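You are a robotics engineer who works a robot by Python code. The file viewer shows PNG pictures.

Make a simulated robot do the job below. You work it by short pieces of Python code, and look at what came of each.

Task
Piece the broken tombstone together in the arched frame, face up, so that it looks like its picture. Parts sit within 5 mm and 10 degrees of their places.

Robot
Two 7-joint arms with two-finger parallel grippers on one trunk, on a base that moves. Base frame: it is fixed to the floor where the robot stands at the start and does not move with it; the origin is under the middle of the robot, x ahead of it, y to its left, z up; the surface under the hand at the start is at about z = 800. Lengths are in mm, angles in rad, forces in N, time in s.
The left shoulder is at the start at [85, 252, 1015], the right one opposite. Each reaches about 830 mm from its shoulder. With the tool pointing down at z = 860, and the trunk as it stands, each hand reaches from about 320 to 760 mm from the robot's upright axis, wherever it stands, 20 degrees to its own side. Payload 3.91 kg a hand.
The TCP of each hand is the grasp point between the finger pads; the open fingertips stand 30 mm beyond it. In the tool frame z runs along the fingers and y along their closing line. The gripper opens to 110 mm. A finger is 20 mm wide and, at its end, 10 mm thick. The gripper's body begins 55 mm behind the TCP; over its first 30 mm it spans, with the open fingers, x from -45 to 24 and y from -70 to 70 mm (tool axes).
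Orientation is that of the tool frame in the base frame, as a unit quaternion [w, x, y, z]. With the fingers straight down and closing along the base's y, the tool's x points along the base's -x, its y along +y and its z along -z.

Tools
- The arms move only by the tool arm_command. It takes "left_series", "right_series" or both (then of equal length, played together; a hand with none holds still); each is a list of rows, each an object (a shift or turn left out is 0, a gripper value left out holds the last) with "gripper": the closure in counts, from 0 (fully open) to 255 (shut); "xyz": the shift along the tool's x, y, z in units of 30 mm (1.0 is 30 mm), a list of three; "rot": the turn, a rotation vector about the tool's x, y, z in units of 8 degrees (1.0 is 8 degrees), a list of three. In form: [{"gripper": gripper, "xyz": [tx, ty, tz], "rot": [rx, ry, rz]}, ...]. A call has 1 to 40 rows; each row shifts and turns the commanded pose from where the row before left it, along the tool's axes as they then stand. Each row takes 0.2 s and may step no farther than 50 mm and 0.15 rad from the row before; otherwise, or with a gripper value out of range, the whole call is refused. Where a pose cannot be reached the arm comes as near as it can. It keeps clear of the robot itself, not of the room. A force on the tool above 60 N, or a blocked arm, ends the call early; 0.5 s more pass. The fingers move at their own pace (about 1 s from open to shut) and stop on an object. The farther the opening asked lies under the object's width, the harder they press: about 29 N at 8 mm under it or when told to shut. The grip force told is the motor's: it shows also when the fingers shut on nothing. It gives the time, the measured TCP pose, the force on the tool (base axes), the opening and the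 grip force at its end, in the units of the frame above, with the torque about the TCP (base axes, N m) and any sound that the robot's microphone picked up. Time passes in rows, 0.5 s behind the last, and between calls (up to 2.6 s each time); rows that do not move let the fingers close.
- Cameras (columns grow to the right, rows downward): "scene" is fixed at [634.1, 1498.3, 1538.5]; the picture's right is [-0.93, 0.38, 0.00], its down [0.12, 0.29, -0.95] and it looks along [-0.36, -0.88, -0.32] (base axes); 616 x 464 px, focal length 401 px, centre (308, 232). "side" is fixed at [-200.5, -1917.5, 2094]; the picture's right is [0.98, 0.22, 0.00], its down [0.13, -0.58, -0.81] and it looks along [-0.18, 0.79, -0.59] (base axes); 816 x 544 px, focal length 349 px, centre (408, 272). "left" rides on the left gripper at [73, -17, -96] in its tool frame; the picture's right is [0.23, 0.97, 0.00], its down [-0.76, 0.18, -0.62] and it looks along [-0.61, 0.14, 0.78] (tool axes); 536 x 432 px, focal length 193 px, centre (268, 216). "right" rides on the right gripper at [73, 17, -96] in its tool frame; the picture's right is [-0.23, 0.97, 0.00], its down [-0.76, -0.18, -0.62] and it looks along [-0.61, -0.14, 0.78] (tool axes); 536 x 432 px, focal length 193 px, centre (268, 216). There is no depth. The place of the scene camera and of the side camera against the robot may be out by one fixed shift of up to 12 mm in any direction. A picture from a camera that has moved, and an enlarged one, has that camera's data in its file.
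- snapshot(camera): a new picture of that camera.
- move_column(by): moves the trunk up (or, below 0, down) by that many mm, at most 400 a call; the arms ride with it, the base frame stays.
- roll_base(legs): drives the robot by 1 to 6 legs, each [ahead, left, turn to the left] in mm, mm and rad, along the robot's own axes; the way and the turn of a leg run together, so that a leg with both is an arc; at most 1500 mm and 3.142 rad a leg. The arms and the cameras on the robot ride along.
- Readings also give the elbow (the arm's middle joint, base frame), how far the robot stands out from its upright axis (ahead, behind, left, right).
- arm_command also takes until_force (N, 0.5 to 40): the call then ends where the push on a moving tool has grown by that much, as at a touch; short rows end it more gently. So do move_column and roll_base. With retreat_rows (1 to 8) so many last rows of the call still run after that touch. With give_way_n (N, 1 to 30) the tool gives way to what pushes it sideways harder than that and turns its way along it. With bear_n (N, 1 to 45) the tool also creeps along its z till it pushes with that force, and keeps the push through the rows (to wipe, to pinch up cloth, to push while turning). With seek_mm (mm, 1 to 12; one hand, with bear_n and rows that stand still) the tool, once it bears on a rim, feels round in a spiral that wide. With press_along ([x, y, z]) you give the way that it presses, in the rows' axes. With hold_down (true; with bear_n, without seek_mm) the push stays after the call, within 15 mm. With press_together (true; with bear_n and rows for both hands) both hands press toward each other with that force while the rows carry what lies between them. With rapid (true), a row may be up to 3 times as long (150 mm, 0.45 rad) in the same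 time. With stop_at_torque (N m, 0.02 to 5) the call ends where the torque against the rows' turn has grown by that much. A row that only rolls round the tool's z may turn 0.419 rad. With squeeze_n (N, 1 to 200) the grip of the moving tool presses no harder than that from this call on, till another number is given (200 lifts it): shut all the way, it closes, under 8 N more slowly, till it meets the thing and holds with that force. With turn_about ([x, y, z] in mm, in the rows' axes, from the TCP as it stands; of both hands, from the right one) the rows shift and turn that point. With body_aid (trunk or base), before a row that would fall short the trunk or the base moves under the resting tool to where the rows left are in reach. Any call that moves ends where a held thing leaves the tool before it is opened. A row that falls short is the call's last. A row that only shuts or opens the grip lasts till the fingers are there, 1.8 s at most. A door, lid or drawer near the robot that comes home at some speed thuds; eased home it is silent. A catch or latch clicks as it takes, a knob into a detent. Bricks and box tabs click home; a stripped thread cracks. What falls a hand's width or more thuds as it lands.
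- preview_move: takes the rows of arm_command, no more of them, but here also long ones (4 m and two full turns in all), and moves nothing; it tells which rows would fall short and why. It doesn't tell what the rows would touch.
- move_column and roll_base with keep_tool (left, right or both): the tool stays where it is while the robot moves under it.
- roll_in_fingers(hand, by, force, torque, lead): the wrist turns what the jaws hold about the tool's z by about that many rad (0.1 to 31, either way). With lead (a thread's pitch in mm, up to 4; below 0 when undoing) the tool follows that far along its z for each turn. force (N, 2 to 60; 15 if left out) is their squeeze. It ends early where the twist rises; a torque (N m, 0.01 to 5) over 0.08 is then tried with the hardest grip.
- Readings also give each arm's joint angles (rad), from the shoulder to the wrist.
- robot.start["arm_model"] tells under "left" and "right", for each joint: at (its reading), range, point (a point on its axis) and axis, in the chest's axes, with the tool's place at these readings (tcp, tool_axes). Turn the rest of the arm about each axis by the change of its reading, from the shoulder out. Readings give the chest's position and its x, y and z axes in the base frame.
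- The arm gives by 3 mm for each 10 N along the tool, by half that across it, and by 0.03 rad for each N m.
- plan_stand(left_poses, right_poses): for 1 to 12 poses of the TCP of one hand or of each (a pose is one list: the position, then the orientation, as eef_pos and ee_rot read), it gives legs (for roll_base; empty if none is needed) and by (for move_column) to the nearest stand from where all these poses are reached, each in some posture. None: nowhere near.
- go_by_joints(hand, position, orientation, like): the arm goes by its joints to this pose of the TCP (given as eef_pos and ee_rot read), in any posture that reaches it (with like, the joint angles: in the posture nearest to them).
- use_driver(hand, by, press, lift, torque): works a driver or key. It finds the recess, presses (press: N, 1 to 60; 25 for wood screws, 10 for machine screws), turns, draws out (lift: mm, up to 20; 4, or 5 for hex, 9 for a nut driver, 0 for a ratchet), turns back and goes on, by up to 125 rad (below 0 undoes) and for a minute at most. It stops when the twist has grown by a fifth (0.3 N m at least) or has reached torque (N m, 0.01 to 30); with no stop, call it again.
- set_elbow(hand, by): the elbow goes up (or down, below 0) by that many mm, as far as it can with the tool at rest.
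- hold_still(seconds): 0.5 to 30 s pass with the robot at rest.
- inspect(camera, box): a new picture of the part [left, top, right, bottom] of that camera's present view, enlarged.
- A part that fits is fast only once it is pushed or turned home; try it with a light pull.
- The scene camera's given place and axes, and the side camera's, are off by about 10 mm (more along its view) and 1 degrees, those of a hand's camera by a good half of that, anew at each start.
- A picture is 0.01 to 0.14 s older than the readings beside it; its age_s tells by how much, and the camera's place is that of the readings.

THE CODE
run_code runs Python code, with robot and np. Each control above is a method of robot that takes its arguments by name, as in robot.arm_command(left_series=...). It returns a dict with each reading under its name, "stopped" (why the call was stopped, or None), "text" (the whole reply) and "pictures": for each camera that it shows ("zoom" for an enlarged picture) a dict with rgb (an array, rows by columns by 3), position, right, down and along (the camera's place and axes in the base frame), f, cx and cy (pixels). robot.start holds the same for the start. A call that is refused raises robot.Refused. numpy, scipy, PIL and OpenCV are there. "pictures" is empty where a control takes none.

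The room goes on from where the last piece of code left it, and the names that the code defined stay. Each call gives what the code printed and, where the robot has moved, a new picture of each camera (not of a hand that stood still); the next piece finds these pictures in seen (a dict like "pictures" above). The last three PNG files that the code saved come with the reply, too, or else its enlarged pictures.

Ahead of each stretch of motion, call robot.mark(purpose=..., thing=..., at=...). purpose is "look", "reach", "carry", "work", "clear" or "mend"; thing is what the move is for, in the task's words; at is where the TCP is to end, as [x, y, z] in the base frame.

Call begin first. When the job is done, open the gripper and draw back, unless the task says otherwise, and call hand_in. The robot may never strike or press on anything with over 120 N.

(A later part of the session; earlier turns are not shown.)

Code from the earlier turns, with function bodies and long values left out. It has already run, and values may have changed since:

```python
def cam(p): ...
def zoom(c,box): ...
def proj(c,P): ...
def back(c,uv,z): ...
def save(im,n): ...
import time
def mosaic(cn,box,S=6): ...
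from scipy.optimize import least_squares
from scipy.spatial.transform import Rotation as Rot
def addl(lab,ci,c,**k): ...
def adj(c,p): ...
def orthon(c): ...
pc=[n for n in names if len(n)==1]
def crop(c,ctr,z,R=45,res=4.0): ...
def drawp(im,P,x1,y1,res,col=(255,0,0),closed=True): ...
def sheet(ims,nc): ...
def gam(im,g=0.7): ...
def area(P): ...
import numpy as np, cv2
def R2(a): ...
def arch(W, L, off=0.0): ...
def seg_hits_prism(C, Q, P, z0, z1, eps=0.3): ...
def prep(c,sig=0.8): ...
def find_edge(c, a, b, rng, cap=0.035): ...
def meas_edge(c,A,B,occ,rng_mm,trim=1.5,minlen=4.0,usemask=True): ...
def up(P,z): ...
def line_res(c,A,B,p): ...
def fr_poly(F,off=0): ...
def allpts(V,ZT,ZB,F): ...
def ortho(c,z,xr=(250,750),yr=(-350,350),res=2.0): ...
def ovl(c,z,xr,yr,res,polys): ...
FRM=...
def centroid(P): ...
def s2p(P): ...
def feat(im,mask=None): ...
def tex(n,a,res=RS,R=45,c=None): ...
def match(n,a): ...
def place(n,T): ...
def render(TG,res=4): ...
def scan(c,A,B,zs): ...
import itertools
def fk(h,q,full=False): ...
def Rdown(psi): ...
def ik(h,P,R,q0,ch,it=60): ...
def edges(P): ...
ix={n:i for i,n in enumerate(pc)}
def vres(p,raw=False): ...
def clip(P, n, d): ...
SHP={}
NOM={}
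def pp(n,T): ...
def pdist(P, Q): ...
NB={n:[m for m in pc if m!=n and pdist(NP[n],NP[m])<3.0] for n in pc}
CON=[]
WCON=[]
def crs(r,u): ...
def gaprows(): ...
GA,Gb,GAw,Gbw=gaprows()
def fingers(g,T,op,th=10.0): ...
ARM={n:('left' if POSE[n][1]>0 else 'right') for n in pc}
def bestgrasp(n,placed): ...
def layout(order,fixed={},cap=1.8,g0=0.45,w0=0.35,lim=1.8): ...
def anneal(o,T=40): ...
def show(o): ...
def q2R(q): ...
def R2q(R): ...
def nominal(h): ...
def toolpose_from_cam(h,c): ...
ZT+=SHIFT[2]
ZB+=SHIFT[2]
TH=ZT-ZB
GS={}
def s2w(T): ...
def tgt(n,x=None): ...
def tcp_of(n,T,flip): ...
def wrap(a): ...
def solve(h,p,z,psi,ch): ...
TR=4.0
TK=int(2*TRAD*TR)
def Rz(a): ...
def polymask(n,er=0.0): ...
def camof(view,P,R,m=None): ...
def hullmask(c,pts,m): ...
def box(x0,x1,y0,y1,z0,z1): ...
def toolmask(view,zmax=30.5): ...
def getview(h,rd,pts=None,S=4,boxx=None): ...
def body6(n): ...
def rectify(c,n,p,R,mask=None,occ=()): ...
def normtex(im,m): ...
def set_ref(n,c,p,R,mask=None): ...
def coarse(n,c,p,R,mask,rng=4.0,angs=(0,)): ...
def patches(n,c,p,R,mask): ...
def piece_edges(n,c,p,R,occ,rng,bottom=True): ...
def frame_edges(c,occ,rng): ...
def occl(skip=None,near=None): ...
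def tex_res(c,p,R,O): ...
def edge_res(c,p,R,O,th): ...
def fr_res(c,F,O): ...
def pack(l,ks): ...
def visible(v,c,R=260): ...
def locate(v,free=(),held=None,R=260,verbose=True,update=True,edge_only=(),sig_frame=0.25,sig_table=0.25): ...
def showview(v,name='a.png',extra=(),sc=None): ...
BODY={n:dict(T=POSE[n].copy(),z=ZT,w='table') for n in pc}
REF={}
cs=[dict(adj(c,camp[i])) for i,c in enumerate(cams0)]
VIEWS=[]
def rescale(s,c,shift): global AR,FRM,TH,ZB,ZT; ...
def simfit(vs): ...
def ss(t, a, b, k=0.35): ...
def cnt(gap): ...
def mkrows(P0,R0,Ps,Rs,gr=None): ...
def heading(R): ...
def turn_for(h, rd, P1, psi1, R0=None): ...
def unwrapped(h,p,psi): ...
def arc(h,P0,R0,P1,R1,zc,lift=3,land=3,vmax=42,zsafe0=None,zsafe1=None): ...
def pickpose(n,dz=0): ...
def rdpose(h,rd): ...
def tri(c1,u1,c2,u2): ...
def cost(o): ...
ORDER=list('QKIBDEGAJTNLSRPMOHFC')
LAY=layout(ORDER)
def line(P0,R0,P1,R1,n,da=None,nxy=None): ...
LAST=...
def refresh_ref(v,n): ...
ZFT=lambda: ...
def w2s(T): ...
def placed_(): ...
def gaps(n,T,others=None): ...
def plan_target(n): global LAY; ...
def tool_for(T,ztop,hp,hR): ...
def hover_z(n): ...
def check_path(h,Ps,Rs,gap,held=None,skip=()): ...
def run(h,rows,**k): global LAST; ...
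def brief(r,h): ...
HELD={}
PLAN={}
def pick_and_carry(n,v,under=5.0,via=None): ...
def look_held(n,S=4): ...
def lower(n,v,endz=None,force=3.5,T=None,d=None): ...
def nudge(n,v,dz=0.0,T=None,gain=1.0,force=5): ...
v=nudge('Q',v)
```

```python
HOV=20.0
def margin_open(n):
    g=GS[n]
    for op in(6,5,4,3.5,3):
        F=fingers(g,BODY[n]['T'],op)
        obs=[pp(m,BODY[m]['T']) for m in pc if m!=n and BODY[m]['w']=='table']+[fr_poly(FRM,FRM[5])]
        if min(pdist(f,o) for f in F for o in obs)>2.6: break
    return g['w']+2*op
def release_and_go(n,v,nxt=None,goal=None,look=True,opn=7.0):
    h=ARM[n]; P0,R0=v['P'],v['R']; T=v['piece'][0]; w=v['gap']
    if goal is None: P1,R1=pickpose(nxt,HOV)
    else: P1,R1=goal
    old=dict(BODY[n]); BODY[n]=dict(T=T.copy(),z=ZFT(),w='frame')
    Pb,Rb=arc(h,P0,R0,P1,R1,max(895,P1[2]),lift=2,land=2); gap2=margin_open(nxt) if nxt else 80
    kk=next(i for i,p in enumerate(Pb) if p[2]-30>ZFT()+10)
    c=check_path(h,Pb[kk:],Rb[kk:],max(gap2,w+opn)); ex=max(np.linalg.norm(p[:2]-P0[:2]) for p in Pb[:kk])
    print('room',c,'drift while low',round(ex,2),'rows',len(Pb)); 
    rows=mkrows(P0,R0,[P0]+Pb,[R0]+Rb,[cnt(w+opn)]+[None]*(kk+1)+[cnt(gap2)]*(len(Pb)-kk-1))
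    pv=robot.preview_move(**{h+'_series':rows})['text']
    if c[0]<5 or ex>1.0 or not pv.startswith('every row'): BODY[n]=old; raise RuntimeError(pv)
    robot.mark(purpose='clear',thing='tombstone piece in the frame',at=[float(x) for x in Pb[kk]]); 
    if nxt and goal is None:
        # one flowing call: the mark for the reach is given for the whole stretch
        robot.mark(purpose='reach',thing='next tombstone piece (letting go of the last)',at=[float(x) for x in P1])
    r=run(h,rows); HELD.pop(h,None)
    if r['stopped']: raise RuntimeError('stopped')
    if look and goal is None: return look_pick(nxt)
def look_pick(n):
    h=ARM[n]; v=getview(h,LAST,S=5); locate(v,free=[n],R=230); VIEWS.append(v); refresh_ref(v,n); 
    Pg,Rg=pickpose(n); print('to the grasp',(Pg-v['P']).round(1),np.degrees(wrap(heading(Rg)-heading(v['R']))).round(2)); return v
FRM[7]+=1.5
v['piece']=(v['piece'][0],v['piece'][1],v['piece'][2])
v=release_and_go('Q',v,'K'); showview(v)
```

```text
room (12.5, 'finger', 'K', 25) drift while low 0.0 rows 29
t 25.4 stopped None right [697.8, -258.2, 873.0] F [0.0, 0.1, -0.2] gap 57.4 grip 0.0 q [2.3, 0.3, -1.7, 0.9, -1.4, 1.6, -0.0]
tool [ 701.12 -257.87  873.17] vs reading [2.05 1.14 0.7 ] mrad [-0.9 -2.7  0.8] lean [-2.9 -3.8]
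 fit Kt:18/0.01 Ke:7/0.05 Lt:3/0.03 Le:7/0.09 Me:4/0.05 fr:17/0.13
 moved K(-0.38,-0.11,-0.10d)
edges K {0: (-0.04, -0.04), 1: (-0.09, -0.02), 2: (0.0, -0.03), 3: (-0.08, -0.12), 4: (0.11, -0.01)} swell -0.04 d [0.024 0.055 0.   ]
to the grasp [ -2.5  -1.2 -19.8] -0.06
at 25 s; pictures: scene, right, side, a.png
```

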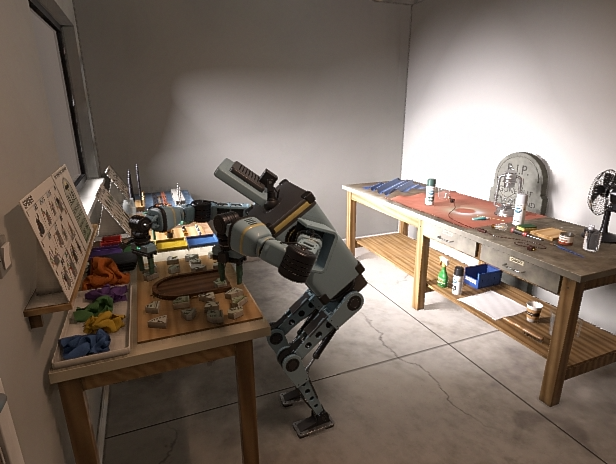

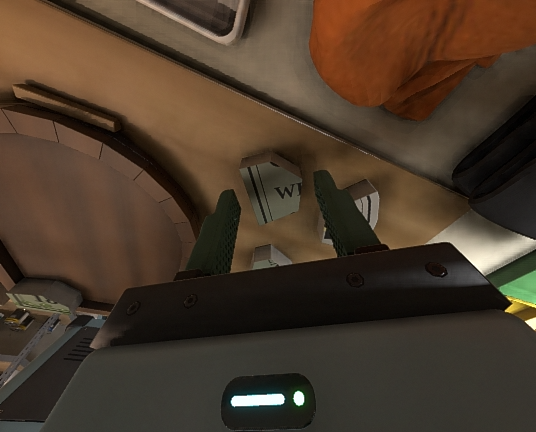

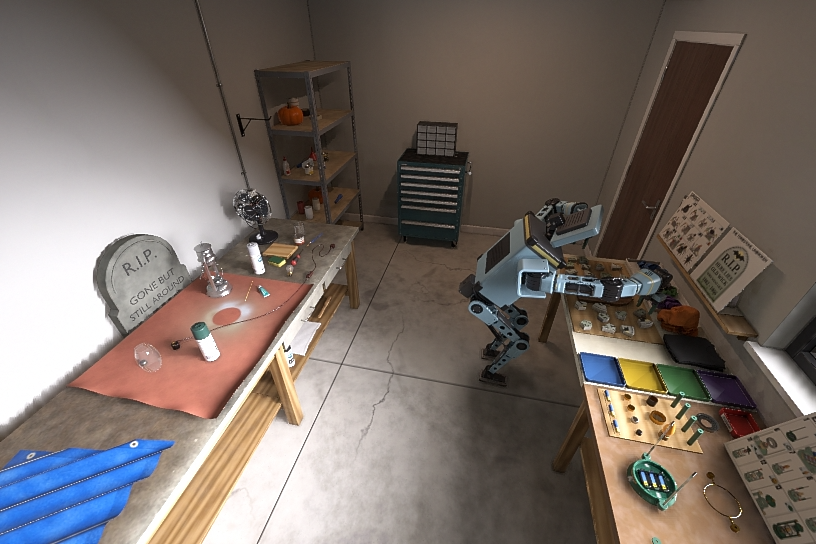

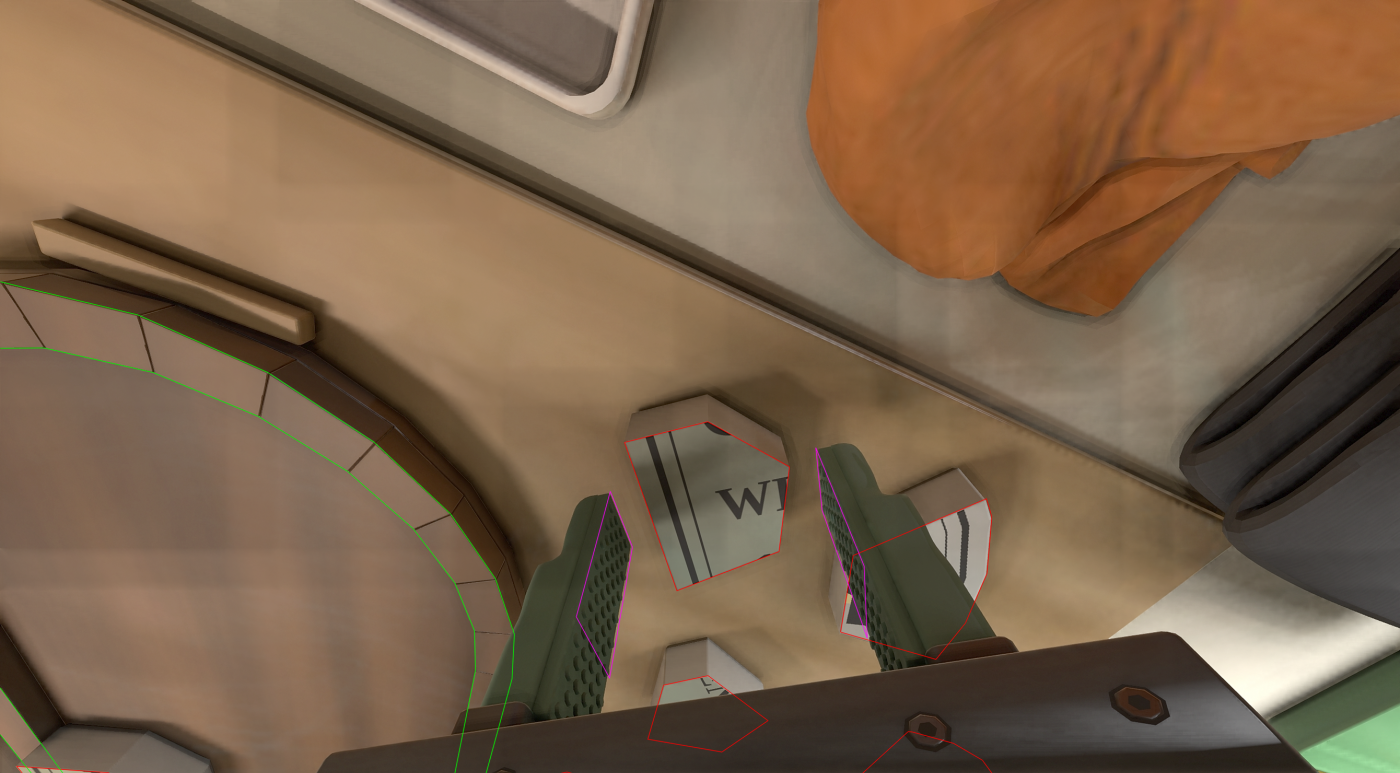

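```python
v=pick_and_carry('K',v)
```

```text
target K off its place [-0.46  0.93] -0.0 entry offset [ 1.8 -2. ] room 2.23 least later room 1.59 g0 0.45
off by [ -2.5  -1.2 -19.8] room down (25.4, 'finger', 'L', 4) room on the way (6.6, 'piece', 'Q', 14) rows 15
t 27.1 stopped None right [695.7, -261.2, 853.5] F [0.1, -1.0, 0.8] gap 44.4 grip 14.3 q [2.3, 0.3, -1.8, 0.9, -1.4, 1.5, -0.0]
t 30.5 stopped None right [472.6, -39.1, 889.7] F [0.5, -1.0, -1.4] gap 44.4 grip 14.3 q [2.5, 0.0, -1.7, 1.6, -1.3, 1.5, 1.5]
held coarse 0.83 [0.2 0.  0. ]
held K n 12 rms 0.026 shift [ 0.35  0.02 -0.16] turn [ 0.15 -0.2  -0.02]
tool [476.31 -38.53 889.19] vs reading [3.25 0.31 0.63] mrad [-1.1 -0.3 -0.4] lean [3.8 0.1]
 fit Dt:35/0.01 De:4/0.08 Ft:17/0.03 Fe:6/0.07 Gt:21/0.01 Ge:7/0.05 It:22/0.02 Ie:6/0.13 Je:1/0.02 Qt:16/0.02 fr:21/0.10
 moved 
piece: bottom over floor 28.13 lean [-0.3 -2.6] off target [ 1.65 -2.94] 0.12 depth in grip 8.16 gaps {'Q': 1.88, 'w13': 3.26}
at 31 s; pictures: scene, right, side, a.png
```

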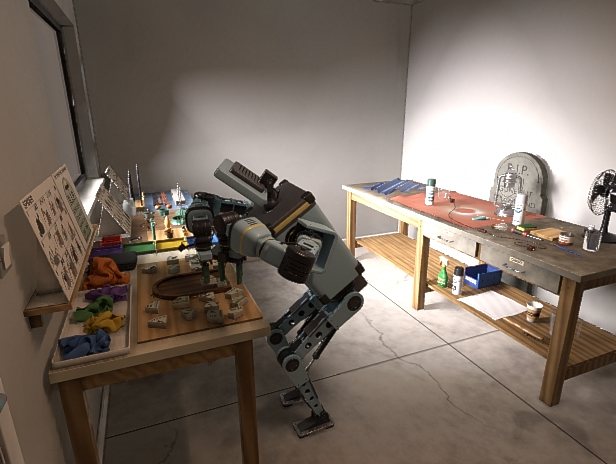

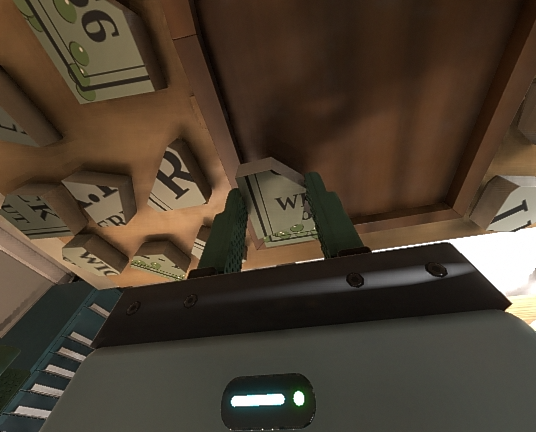

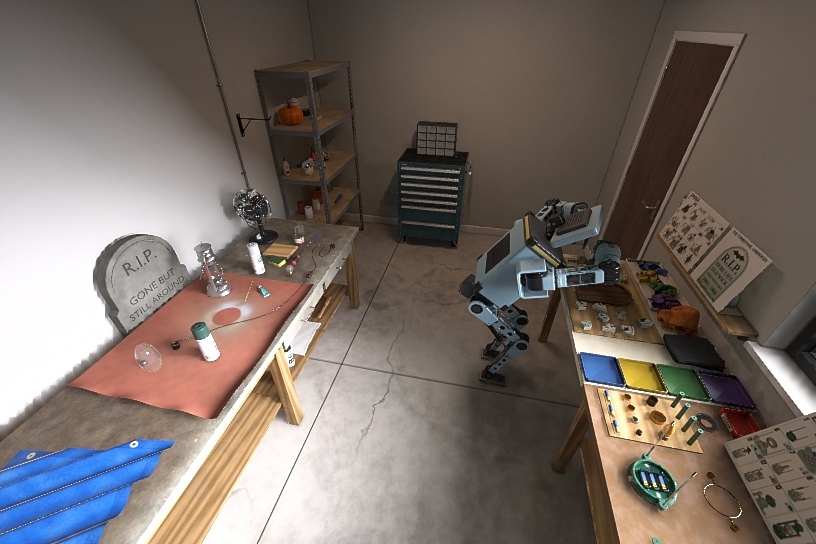

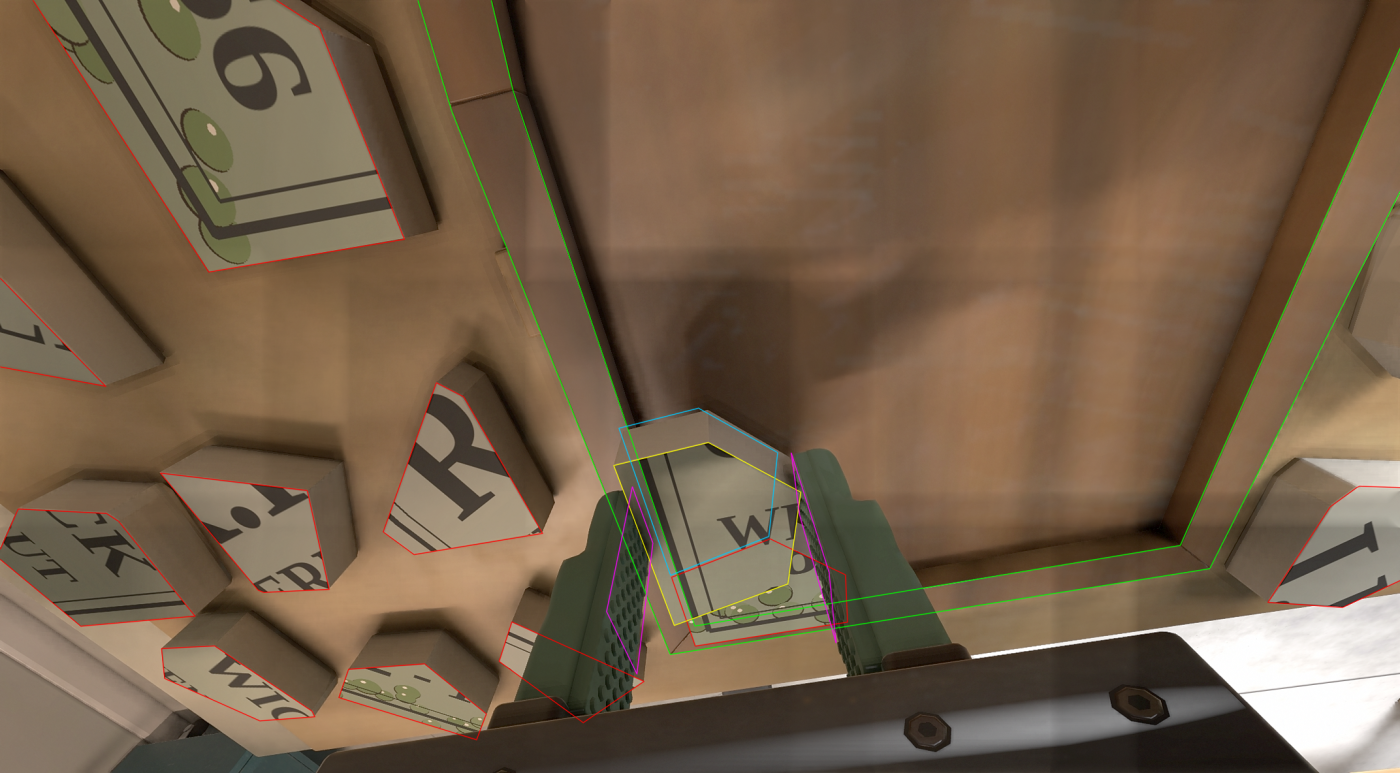

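```python
z=zoom('right',[215,140,335,260]); save(gam(z['rgb']),'a.png')
def remeasure(v):
    keep={n:dict(BODY[n]) for n in pc}
    for n in pc:
        if n in v['T']: BODY[n]=dict(T=v['T'][n].copy(),z=ZT if v['where'][n]=='table' else ZFT(),w=v['where'][n])
        elif 'held' in v and v['held'][0]==n: BODY[n]=dict(keep[n],w='hand')
    c=camof(v,v['P'],v['R']); OT={};OE={}
    for n in v['T']:
        p,Rn=body6(n); O=pack(patches(n,c,p,Rn,v['mask']),('x','uv','W'))
        if O: OT[n]=O
        if BODY[n]['w']=='table':
            O=pack(piece_edges(n,c,p,Rn,occl(n,p[:2])+[(fr_poly(FRM,FRM[5]),ZB,FRM[6],-0.8)],0.6),('A','B','p1','p2','w','i'))
            if O: OE[n]=O
    v.update(OT=OT,OE=OE,OF=pack(frame_edges(c,occl(),0.7),('a','b','p1','p2','w')))
    for n in pc: BODY[n]=keep[n]
def bundle(vs,apply=True):
    global FRM,TH,ZB
    ks=sorted({(n,v['where'][n]) for v in vs for n in v['T']}); T0={}
    for v in vs:
        for n in v['T']: T0[(n,v['where'][n])]=v['T'][n]
    nv_=len(vs); o1=6*nv_; o2=o1+3*len(ks); o3=o2+7; o4=o3+3
    def f(q,raw=False):
        F=FRM.copy(); F[:7]+=q[o2:o3]; th=TH+q[o3]; zf=ZFT()+q[o3+1]; sw=q[o3+2]; out=[]; rf=[]
        for i,v in enumerate(vs):
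            Rt=Rot.from_rotvec(q[6*i+3:6*i+6]).as_matrix()@v['R']; P=v['P']+q[6*i:6*i+3]; c=camof(v,P,Rt); hh=o4+(0 if v['h']=='left' else 6)
            for n in v['T']:
                k=ks.index((n,v['where'][n])); t=T0[ks[k]]+q[o1+3*k:o1+3*k+3]; p,Rn=np.r_[t[:2],ZT if v['where'][n]=='table' else zf],Rz(t[2])
                if n in v['OT']: out.append(tex_res(c,p,Rn,v['OT'][n])/0.08)
                if n in v['OE']: out.append((edge_res(c,p,Rn,v['OE'][n],th)+sw)/0.15)
            if v['OF']: r=fr_res(c,F,v['OF'])/0.12; out.append(r); rf.append(r)
            out.append((P-Rt@q[hh:hh+3]-v['P0'])/0.9); out.append((Rot.from_matrix(v['R0'].T@Rt).as_rotvec()-q[hh+3:hh+6])/0.0012)
        out.append(q[o4:]/np.array([2,2,2,.002,.002,.002]*2)); out.append(q[o3:o4]/1.0)
        return rf if raw else np.concatenate(out)
    o=least_squares(f,np.zeros(o4+12),loss='soft_l1',x_scale='jac',max_nfev=12); q=o.x
    print('frame change',q[o2:o3].round(3),'thick',q[o3].round(2),'seated top',q[o3+1].round(2),'swell',q[o3+2].round(2)); print('tool offsets',q[o4:].reshape(2,6).round(4))
    print('frame fit',[float((0.12*np.median(abs(r))).round(2)) for r in f(q*0,True)],[float((0.12*np.median(abs(r))).round(2)) for r in f(q,True)])
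    if apply:
        zf=ZFT()+q[o3+1]; FRM[:7]+=q[o2:o3]; TH+=q[o3]; ZB=ZT-TH; FRM[7]=zf-TH
        for i,v in enumerate(vs):
            v['P']=v['P']+q[6*i:6*i+3]; v['R']=Rot.from_rotvec(q[6*i+3:6*i+6]).as_matrix()@v['R']
            for n in v['T']: k=ks.index((n,v['where'][n])); v['T'][n]=T0[ks[k]]+q[o1+3*k:o1+3*k+3]
        for k,(n,w) in enumerate(ks):
            if BODY[n]['w']==w: BODY[n]['T']=T0[(n,w)]+q[o1+3*k:o1+3*k+3]
        for n in placed_(): BODY[n]['z']=ZFT()
    return q[o4:].reshape(2,6)
t0=time.time()
for w_ in VIEWS: remeasure(w_)
OFFS=bundle(VIEWS); print(time.time()-t0,FRM,TH,ZFT())
print([(w_['h'][0],(w_['P']-w_['R']@OFFS[int(w_['h']=='right'),:3]-w_['P0']).round(1).tolist()) for w_ in VIEWS])
print('Q gaps',gaps('Q',BODY['Q']['T']))
```

```text
frame change [ 0.037 -0.05  -0.     0.072  0.146 -0.04   0.056] thick -0.01 seated top 0.11 swell 0.01
tool offsets [[-4.922e-01 -1.494e-01  5.420e-02  8.000e-04 -6.000e-04  4.000e-04]
 [ 8.375e-01  2.000e-02 -7.369e-01 -6.000e-04  1.200e-03 -2.000e-04]]
frame fit [0.15, 0.11, 0.06, 0.08, 0.08, 0.09, 0.08, 0.13, 0.1] [0.16, 0.1, 0.08, 0.07, 0.05, 0.06, 0.06, 0.15, 0.12]
79.73753905296326 [ 3.98718465e+02 -1.09379874e+02  1.49125207e-02  9.56053609e+01
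  1.75612817e+02  1.52721682e+01  8.27315975e+02  8.17990003e+02] 21.31552779466022 839.3055304084774
[('l', [-0.2, -0.1, 0.5]), ('r', [0.4, -0.3, -0.1]), ('l', [0.3, 0.1, -0.5]), ('r', [0.2, 0.3, -0.4]), ('r', [2.6, 1.7, 0.1]), ('r', [0.1, 0.4, -0.1]), ('r', [0.7, -0.3, 0.6]), ('r', [0.7, -0.3, 0.8]), ('r', [1.7, -0.5, -0.5]), ('r', [1.3, 0.5, -0.1]), ('r', [2.4, 0.3, -0.1])]
Q gaps {'w13': np.float64(0.35304559696524507), 'w14': np.float64(-0.02634216338560691)}
at 31 s; pictures: a.png
```

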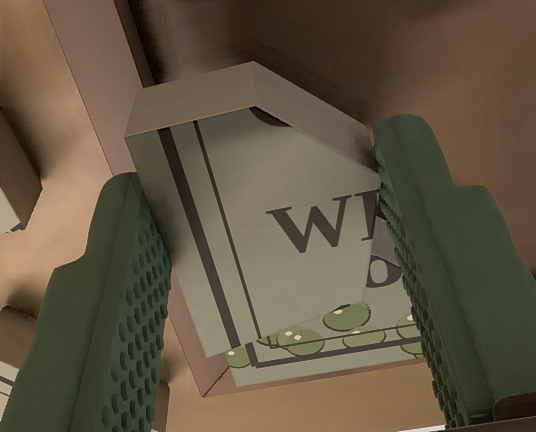

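```python
def piece_state(n,v,show=True):
    _,hp,hR=v['held']; p=v['P']+v['R']@hp; R=v['R']@hR; T=np.r_[p[:2],heading(R)]; v['piece']=(T,p[2],R)
    print('piece: bottom over floor',round(p[2]-TH-FRM[7],2),'lean',(1e3*R[:2,2]).round(1),'off target',(T-PLAN[n][0])[:2].round(2),np.degrees(wrap(T[2]-PLAN[n][0][2])).round(2),'depth in grip',round(30-hp[2],2),'gaps',{k:round(float(x),2) for k,x in gaps(n,T).items()})
def look_held(n,S=4,replan=False):
    h=ARM[n]; v=getview(h,LAST,S=S); locate(v,held=HELD[h],R=230); VIEWS.append(v); HELD[h]=v['held']
    if replan: PLAN[n]=plan_target(n)
    piece_state(n,v); showview(v,extra=[up(pp(n,PLAN[n][0]),ZFT())]); return v
def lower(n,v,endz=None,force=4.0,replan=True):
    """heights are of the piece's underside over the frame floor"""
    if replan: PLAN[n]=plan_target(n)
    h=ARM[n]; _,hp,hR=v['held']; T,d=PLAN[n]
    z0=v['piece'][1]-TH-FRM[7]; rim=FRM[6]-FRM[7]; nb=any(BODY[m]['w']=='frame' for m in NB[n]); wall=any(w[0]==n for w in WCON)
    Pf,Rf=tool_for(T,ZFT(),hp,hR)
    F=[np.array([(10,sg*v['gap']/2,30),(-10,sg*v['gap']/2,30),(-10,sg*(v['gap']/2+14),30),(10,sg*(v['gap']/2+14),30)])@Rf.T+Pf for sg in(1,-1)]
    low=min(q[:,2].min() for q in F); F=[q[:,:2] if area(q[:,:2])>0 else q[::-1,:2] for q in F]
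    under=[m for m in placed_() if min(pdist(q+s_*d,pp(m,BODY[m]['T'])) for q in F for s_ in(0,0.5,1))<1.0]
    if endz is None: endz=ZFT()-low+1.0 if under else 0.1
    print('fingers over',under,'end height',round(endz,2),'fingers over the rim',round(low+endz-FRM[6],2))
    assert low+endz-FRM[6]>0.5
    top=TH if nb else rim; zs=[z0-min(2.5,(z0-top-2)/2),top+2.0,top+0.2,top-1.6] if z0>top+2.5 else [z0]
    z=zs[-1]
    while z-endz>1e-6:
        st=4.0
        if wall and nb and rim-1<z<rim+6: st=min(4.0,max(2.2,z-rim-1.2))
        st=min(st,max(1.0,(z-endz)*0.6)); z=max(endz,z-st)
        if z-endz<0.4: z=endz
        zs.append(z)
    zs=np.array(zs)
    if not under: s0=min(rim-0.8,z0); s1=2.2
    elif wall: s0=max(min(rim-0.3,z0),endz+2.5); s1=endz
    else: s0=min(top-3,z0); s1=endz+1.0
    k=np.clip((s0-zs)/(s0-s1),0,1); k=k*k*(3-2*k); Ps=[];Rs=[]
    for z,kk in zip(zs,k):
        P,R=tool_for(T+np.r_[d*(1-kk),0],ZFT()+z,hp,hR); Ps.append(P); Rs.append(R)
    print('heights',zs.round(1),'slide',k.round(2))
    robot.mark(purpose='carry',thing='tombstone piece to its place in the arched frame',at=[float(x) for x in Ps[-1]])
    r=run(h,mkrows(v['P'],v['R'],Ps,Rs),until_force=force)
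    v2=look_held(n); v2['endz']=endz; v2['stopped']=r['stopped']; return v2
piece_state('K',v)
v=lower('K',v)
```

```text
piece: bottom over floor 28.04 lean [-0.6 -2.3] off target [ 1.61 -2.92] 0.14 depth in grip 8.16 gaps {'Q': 1.77, 'w13': 3.24}
target K off its place [-0.66  0.93] -0.0 entry offset [ 1.9 -2. ] room 2.22 least later room 1.6 g0 0.45
fingers over [] end height 0.1 fingers over the rim 3.83
heights [25.7 23.3 21.5 19.7 15.7 11.7  9.5  7.3  3.3  1.4  0.1] slide [0.   0.   0.   0.   0.   0.   0.   0.1  0.92 1.   1.  ]
t 33.5 stopped stopped in row 11 (right hand): the force on the tool changed by as much as was asked; the commanded pose now lies on the row's line, as far along as the tool got right [472.6, -35.5, 862.6] F [-0.8, -0.4, 0.7] gap 44.4 grip 14.0 q [2.4, 0.0, -1.7, 1.6, -1.3, 1.4, 1.5]
  | stopped in row 11 (right hand): the force on the tool changed by as much as was asked; the commanded pose now lies on the row's line, as far along as the tool got
held coarse 0.9 [0. 0. 0.]
held K n 14 rms 0.023 shift [-0.03 -0.    0.06] turn [ 0.01 -0.02  0.05]
tool [475.27 -35.69 861.45] vs reading [ 2.51 -0.4  -0.05] mrad [-0.4 -3.9  0.5] lean [ 5.3 -0.4]
 fit Dt:29/0.01 De:4/0.06 Ft:17/0.03 Fe:6/0.09 Gt:21/0.01 Ge:7/0.05 It:5/0.05 Ie:5/0.08 Je:1/0.00 Qt:23/0.01 fr:14/0.10
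 moved 
piece: bottom over floor 0.21 lean [-1.3 -2.4] off target [ 0.76 -0.04] 0.07 depth in grip 8.1 gaps {'Q': 1.51, 'w13': 0.45}
at 33 s; pictures: scene, right, side, a.png
```

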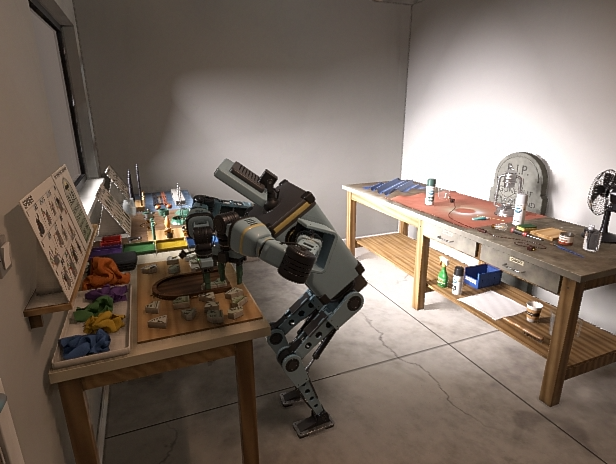

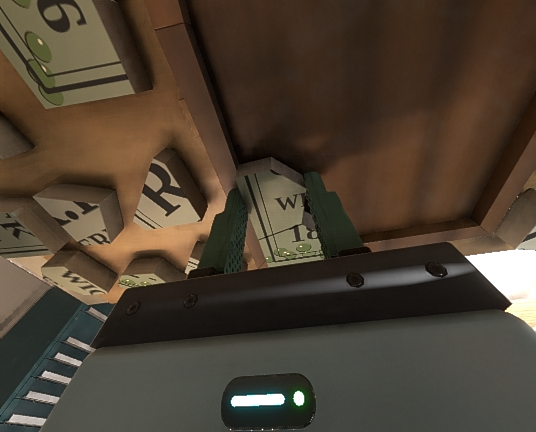

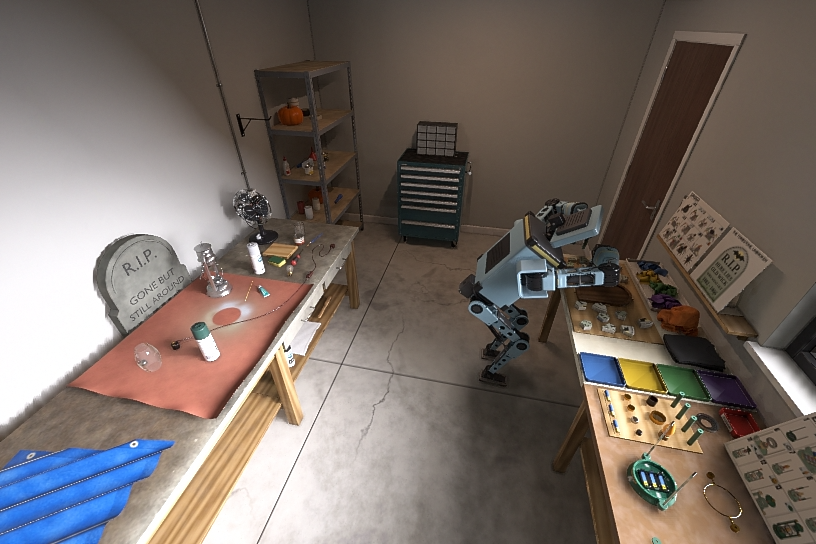

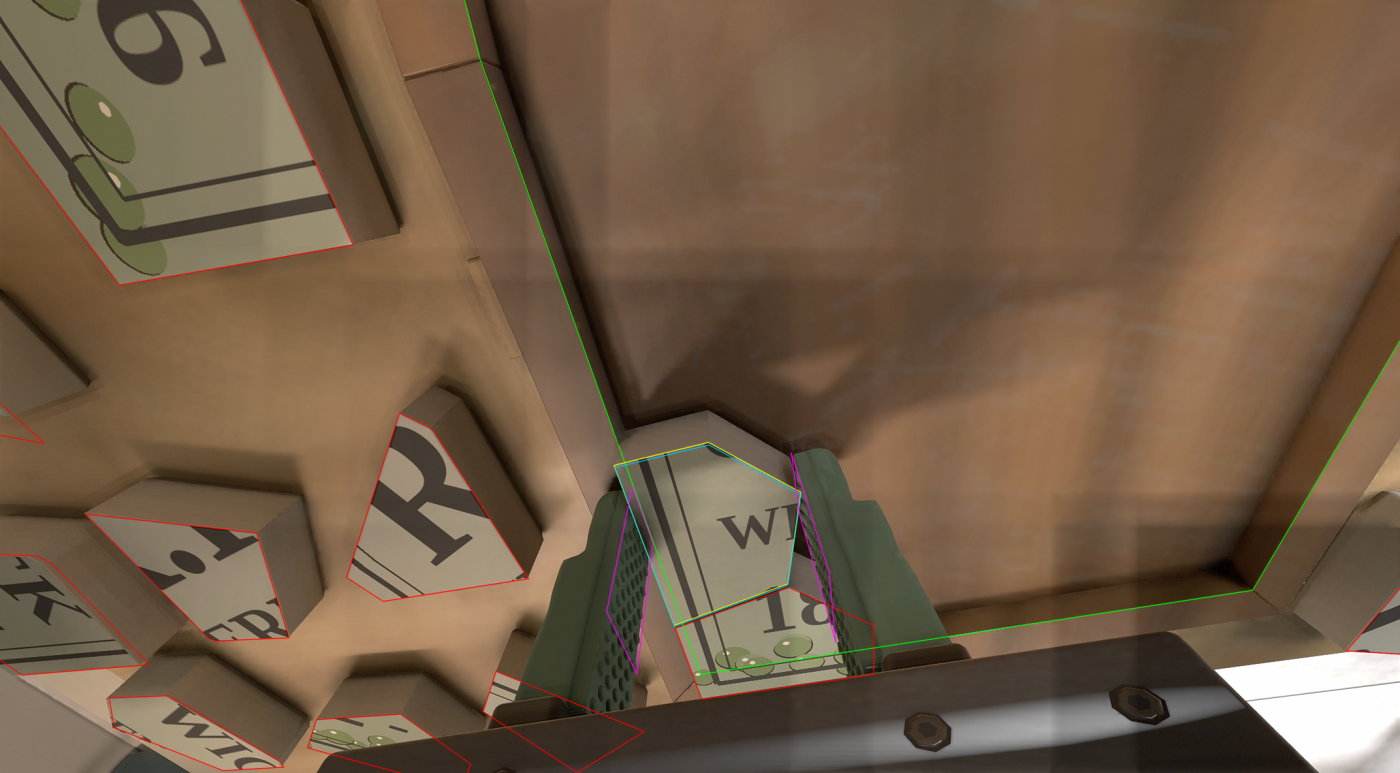

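```python
def release_and_go(n,v,nxt=None,goal=None,look=True,opn=7.0,other=None,fix=True,hov=None):
    h=ARM[n]; P0,R0=v['P'],v['R']; T=v['piece'][0].copy(); w=v['gap']; _,hp,hR=v['held']
    e=PLAN[n][0]-T; e[2]=wrap(e[2]); pre=[]; Ps,Rs=P0,R0
    if fix and (np.linalg.norm(e[:2])>0.3 or abs(e[2])>0.008):
        assert np.linalg.norm(e[:2])<2.5
        p=P0+R0@hp; Rs=Rz(e[2])@R0; Ps=p+[e[0],e[1],0]-Rs@hp; pre=[(Ps,Rs)]*2; T=T+e; print('easing by',e.round(2))
    if goal is None: P1,R1=pickpose(nxt,HOV if hov is None else hov)
    else: P1,R1=goal
    old=dict(BODY[n]); BODY[n]=dict(T=T.copy(),z=ZFT(),w='frame')
    Pb,Rb=arc(h,Ps,Rs,P1,R1,max(895,P1[2]),lift=2,land=2); gap2=margin_open(nxt) if nxt else 80
    kk=next(i for i,p in enumerate(Pb) if p[2]-30>ZFT()+6)
    c=check_path(h,Pb[kk:],Rb[kk:],max(gap2,w+opn)); ex=max([np.linalg.norm(p[:2]-Ps[:2]) for p in Pb[:kk]]+[0])
    print('room',c,'drift while low',round(ex,2),'rows',len(Pb)); 
    rows=mkrows(P0,R0,[a for a,_ in pre]+[Ps]+Pb,[b for _,b in pre]+[Rs]+Rb,[None]*len(pre)+[cnt(w+opn)]+[None]*(kk+1)+[cnt(gap2)]*(len(Pb)-kk-1))
    ser={h+'_series':rows}
    if other:
        h2=ARM[other]; Pa,Ra=rdpose(h2,LAST); Pa=Pa+[1.2,0,0]; Pc,Rc=pickpose(other,HOV); a0,_=unwrapped(h2,Pa,heading(Ra)); a1,_=unwrapped(h2,Pc,heading(Rc))
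        m=int(max(7,np.ceil(abs(a1-a0)/0.09),np.ceil(np.linalg.norm(Pc-Pa)/28))); Q,RR=line(Pa,Ra,Pc,Rc,m,da=a1-a0,nxy=m-2); k0=len(rows)-m; assert k0>=len(pre)+4
        ser[h2+'_series']=[dict(xyz=[0,0,0])]*k0+mkrows(Pa,Ra,Q,RR,[cnt(margin_open(other))]*m)
    pv=robot.preview_move(**ser)['text']
    if c[0]<5 or ex>1.0 or not pv.startswith('every row'): BODY[n]=old; raise RuntimeError(pv)
    if nxt and goal is None: robot.mark(purpose='reach',thing='next tombstone piece (letting go of the last)',at=[float(x) for x in P1])
    else: robot.mark(purpose='clear',thing='tombstone piece in the frame',at=[float(x) for x in P1])
    global_last(robot.arm_command(**ser)); r=LAST; brief(r,h); HELD.pop(h,None)
    if r['stopped']: raise RuntimeError('stopped')
    if other: brief(r,ARM[other]); return look_pick(other)
    if look and goal is None: return look_pick(nxt)
def global_last(r):
    global LAST; LAST=r
v=release_and_go('K',v,'T',other='I'); showview(v)
```

```text
easing by [-0.76  0.04 -0.  ]
room (9.3, 'finger', 'K', 0) drift while low 0.0 rows 18
t 38.2 stopped None right [385.5, -427.7, 875.8] F [-0.2, 0.7, -0.1] gap 63.4 grip 0.1 q [2.4, 1.4, -1.7, 2.4, -1.4, 1.6, 0.1]
t 38.2 stopped None left [385.9, 129.5, 874.4] F [-0.5, 0.6, 0.1] gap 59.7 grip 0.0 q [2.4, 1.1, -1.6, 2.4, -1.4, 1.6, -1.0]
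tool [387.66 128.74 873.88] vs reading [ 1.05 -0.03  0.76] mrad [-1.3 -1.2  0.6] lean [ 3.8 -2.6]
 fit Dt:28/0.01 De:4/0.10 Ee:1/0.09 Ft:4/0.03 Fe:2/0.08 Gt:21/0.01 Ge:7/0.05 Ht:13/0.01 He:3/0.12 It:26/0.02 Ie:7/0.04 Jt:21/0.01 Je:4/0.08 fr:8/0.08
 moved H(-0.07,1.19,1.10d) I(0.04,0.28,-0.04d) J(-0.01,0.32,-0.02d)
edges I {0: (0.03, 0.02), 1: (0.16, -0.13), 2: (-0.02, 0.02), 3: (0.01, 0.16), 4: (0.04, -0.12)} swell 0.02 d [-0.054 -0.043 -0.   ]
to the grasp [  0.3  -0.3 -20.5] 0.03
at 38 s; pictures: scene, right, left, side, a.png
```

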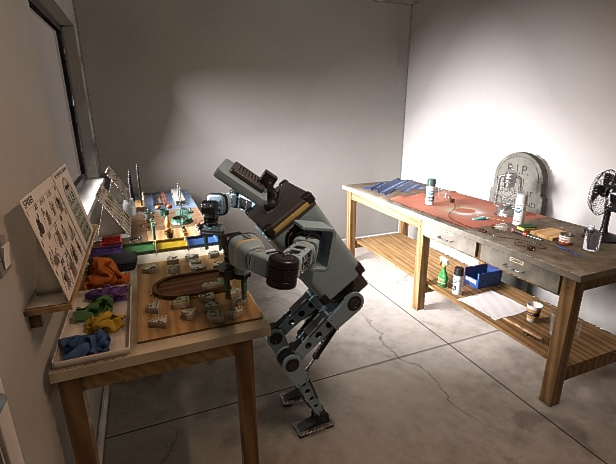

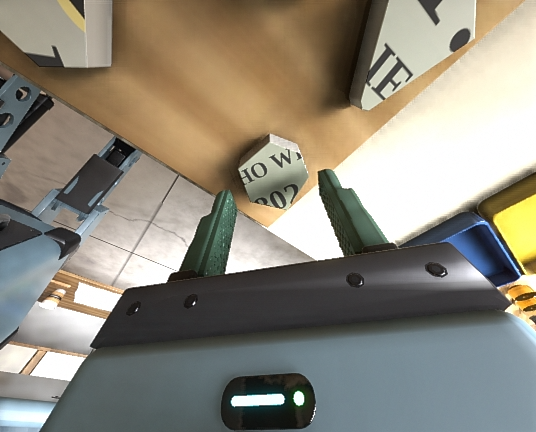

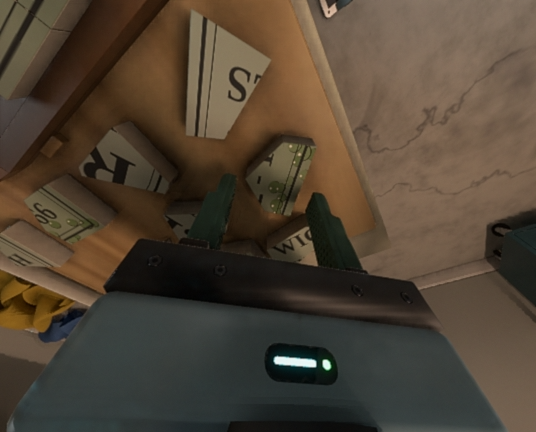

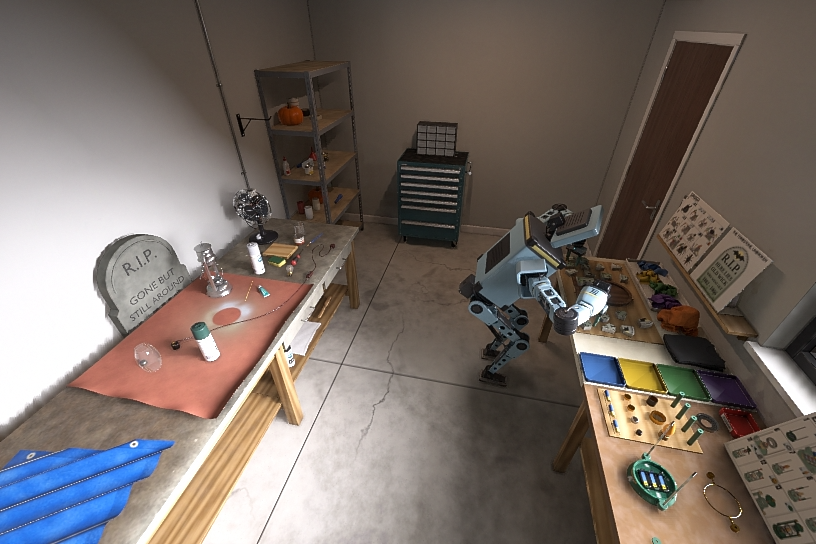

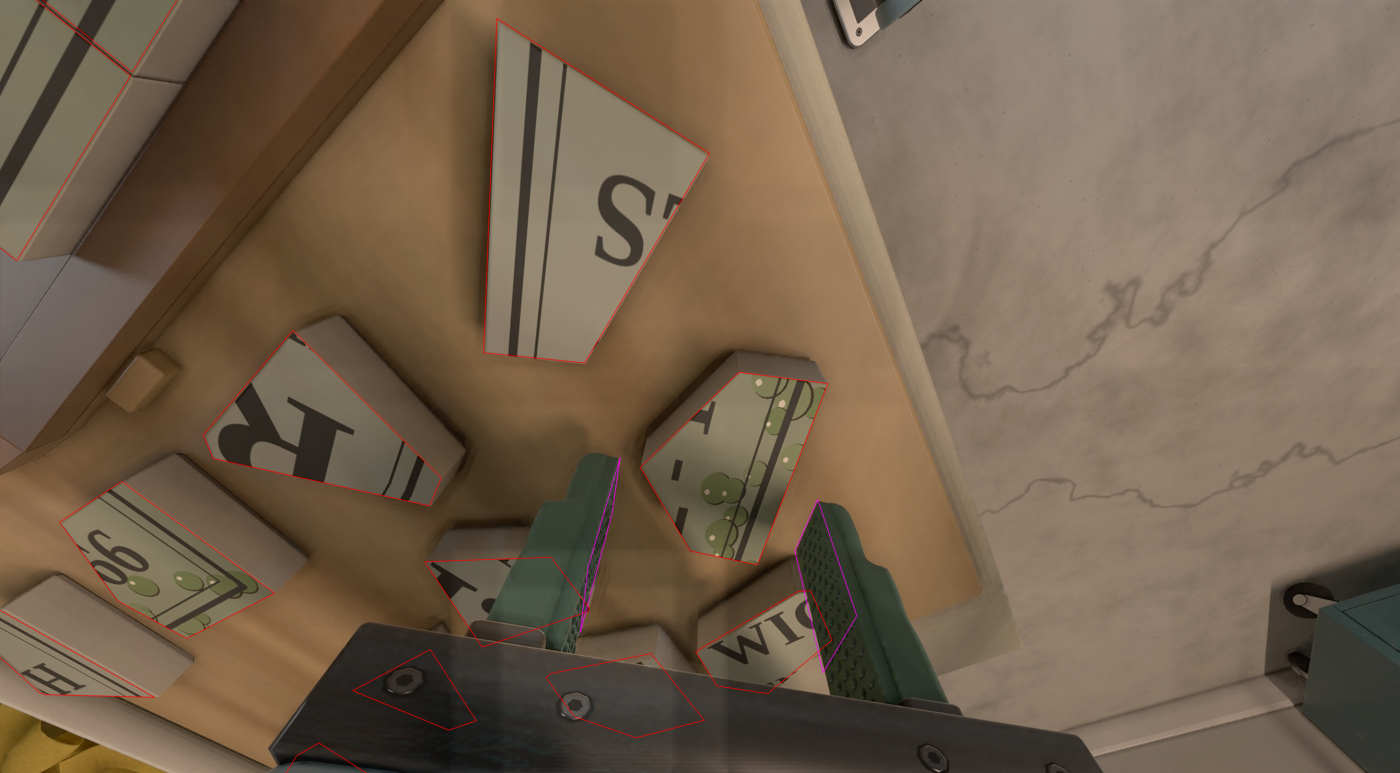

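```python
MC2=orthon(mosaic('scene',[125,240,275,350])); prep(MC2)
c2=dict(cs[3]); c2['rgb']=MC2['rgb']
a=gam(ortho(cs[3],ZT,(340,540),(0,260),3)); b=gam(ortho(c2,ZT,(340,540),(0,260),3))
save(np.hstack([a,b]),'a.png')
for n in 'HIJEF':
    print(n,BODY[n]['T'].round(2),[w_['T'][n].round(2).tolist() for w_ in VIEWS if n in w_['T']])
c=camof(v,v['P'],v['R']); im,ok=rectify(c,'H',*body6('H'),v['mask']); save(np.hstack([gam(im),gam(REF['H']['im']),gam(im)//2+gam(REF['H']['im'])//2]),'b.png')
```

```text
H [408.74 206.84  -1.51] [[408.74, 206.84, -1.51], [408.74, 206.84, -1.51], [408.67, 208.03, -1.49]]
I [380.73 128.54  -0.78] [[380.74, 128.3, -0.78], [380.74, 128.3, -0.78], [380.74, 128.3, -0.78], [380.74, 128.3, -0.78], [380.66, 128.41, -0.78], [380.79, 128.58, -0.78]]
J [381.69  50.3    0.72] [[381.69, 50.3, 0.72], [381.69, 50.3, 0.72], [381.69, 50.3, 0.72], [381.69, 50.3, 0.72], [381.69, 50.3, 0.72], [381.69, 50.3, 0.72], [381.69, 50.3, 0.72], [381.69, 50.3, 0.72], [381.7, 50.31, 0.72], [381.68, 50.62, 0.72]]
E [479.09 204.27  -1.67] [[479.09, 204.27, -1.67], [479.09, 204.27, -1.67], [479.09, 204.27, -1.67], [479.05, 204.28, -1.67]]
F [4.8055e+02 1.2982e+02 2.2000e-01] [[480.55, 129.82, 0.22], [480.55, 129.82, 0.22], [480.55, 129.82, 0.22], [480.55, 129.82, 0.22], [480.55, 129.82, 0.22], [480.55, 129.82, 0.22], [480.55, 129.82, 0.22], [480.58, 129.89, 0.23], [480.53, 130.06, 0.23]]
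at 38 s; pictures: a.png, b.png
```

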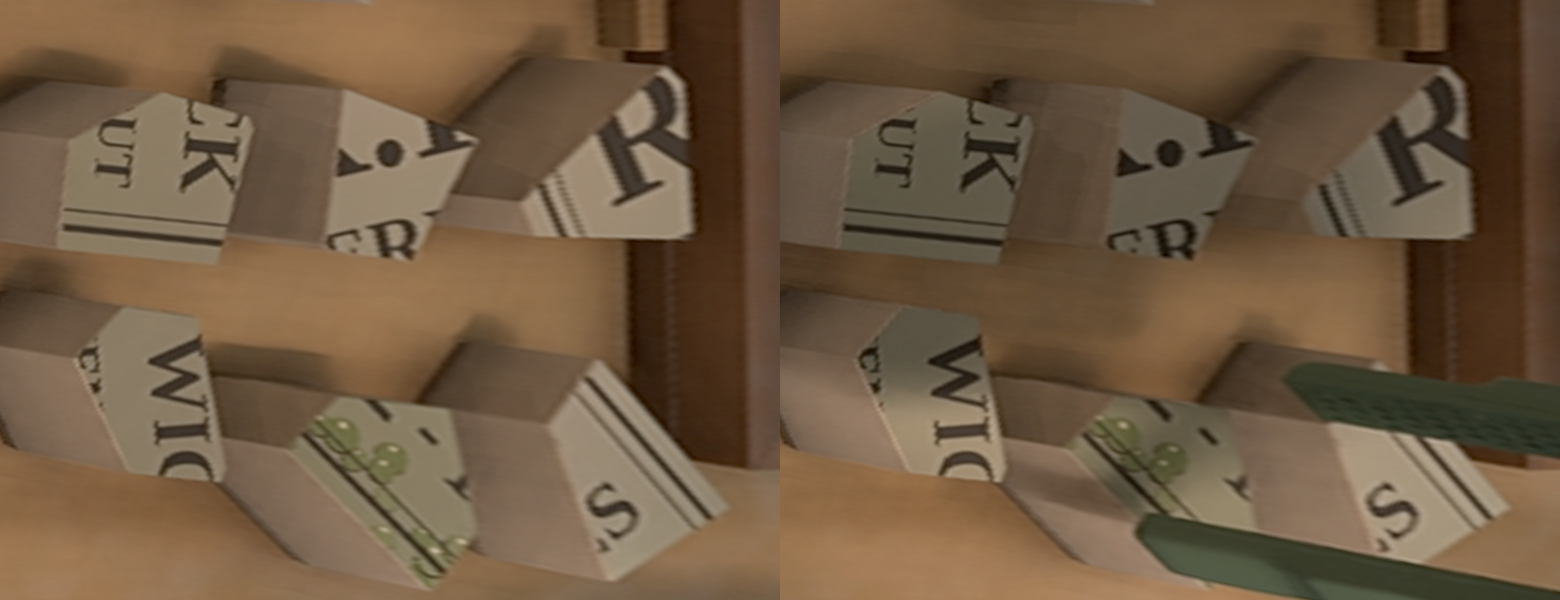

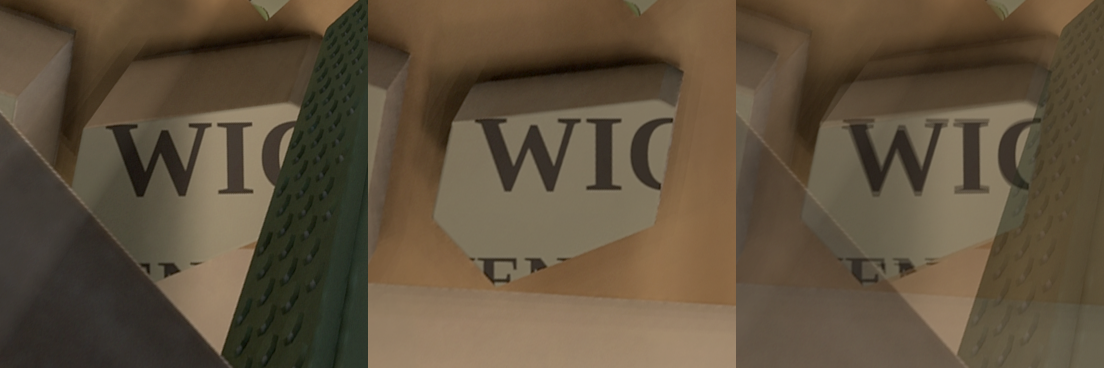

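```python
def ecc_shift(n,ca,cb):
    p,R=body6(n); A,_=rectify(ca,n,p,R); B,_=rectify(cb,n,p,R); m=polymask(n,2.0); ta=normtex(A,polymask(n,0.7)); tb=normtex(B,polymask(n,0.7))
    W=np.eye(2,3,dtype=np.float32)
    try: cc,W=cv2.findTransformECC(ta,tb,W,cv2.MOTION_EUCLIDEAN,(3,100,1e-6),m.astype(np.uint8),3)
    except Exception as e: return None
    c0=np.array([TK/2-.5,TK/2-.5]); d=W[:,:2]@c0+W[:,2]-c0; dxy=R[:2,:2]@np.array([-d[1],-d[0]])/TR
    return round(cc,2),dxy.round(2),np.degrees(np.arctan2(W[1,0],W[0,0])).round(2)
for n in pc:
    if BODY[n]['w']=='table': print(n,ecc_shift(n,cs[3],c2))
```

```text
A (1.0, array([0., 0.]), np.float32(0.01))
B (1.0, array([0., 0.]), np.float32(-0.01))
C (0.96, array([ 0.04, -0.04]), np.float32(-0.06))
D (0.99, array([-0.01,  0.  ]), np.float32(-0.0))
E (1.0, array([-0.01, -0.03]), np.float32(0.0))
F (1.0, array([-0.,  0.]), np.float32(-0.01))
G (1.0, array([0.01, 0.01]), np.float32(0.05))
H (0.97, array([-0.,  0.]), np.float32(0.01))
I (0.76, array([0.25, 0.09]), np.float32(-0.42))
J (0.1, array([ 0.72, 10.44]), np.float32(-21.92))
L (1.0, array([0.  , 0.01]), np.float32(0.01))
M (1.0, array([ 0.  , -0.01]), np.float32(-0.02))
N (1.0, array([ 0.01, -0.01]), np.float32(-0.01))
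O (0.76, array([ 0.27, -0.22]), np.float32(1.02))
P (1.0, array([0., 0.]), np.float32(-0.0))
R (1.0, array([-0.01,  0.  ]), np.float32(-0.01))
S (1.0, array([-0.  ,  0.01]), np.float32(-0.01))
T (0.95, array([0.02, 0.1 ]), np.float32(-0.05))
at 38 s; pictures: none, as the robot has not moved
```

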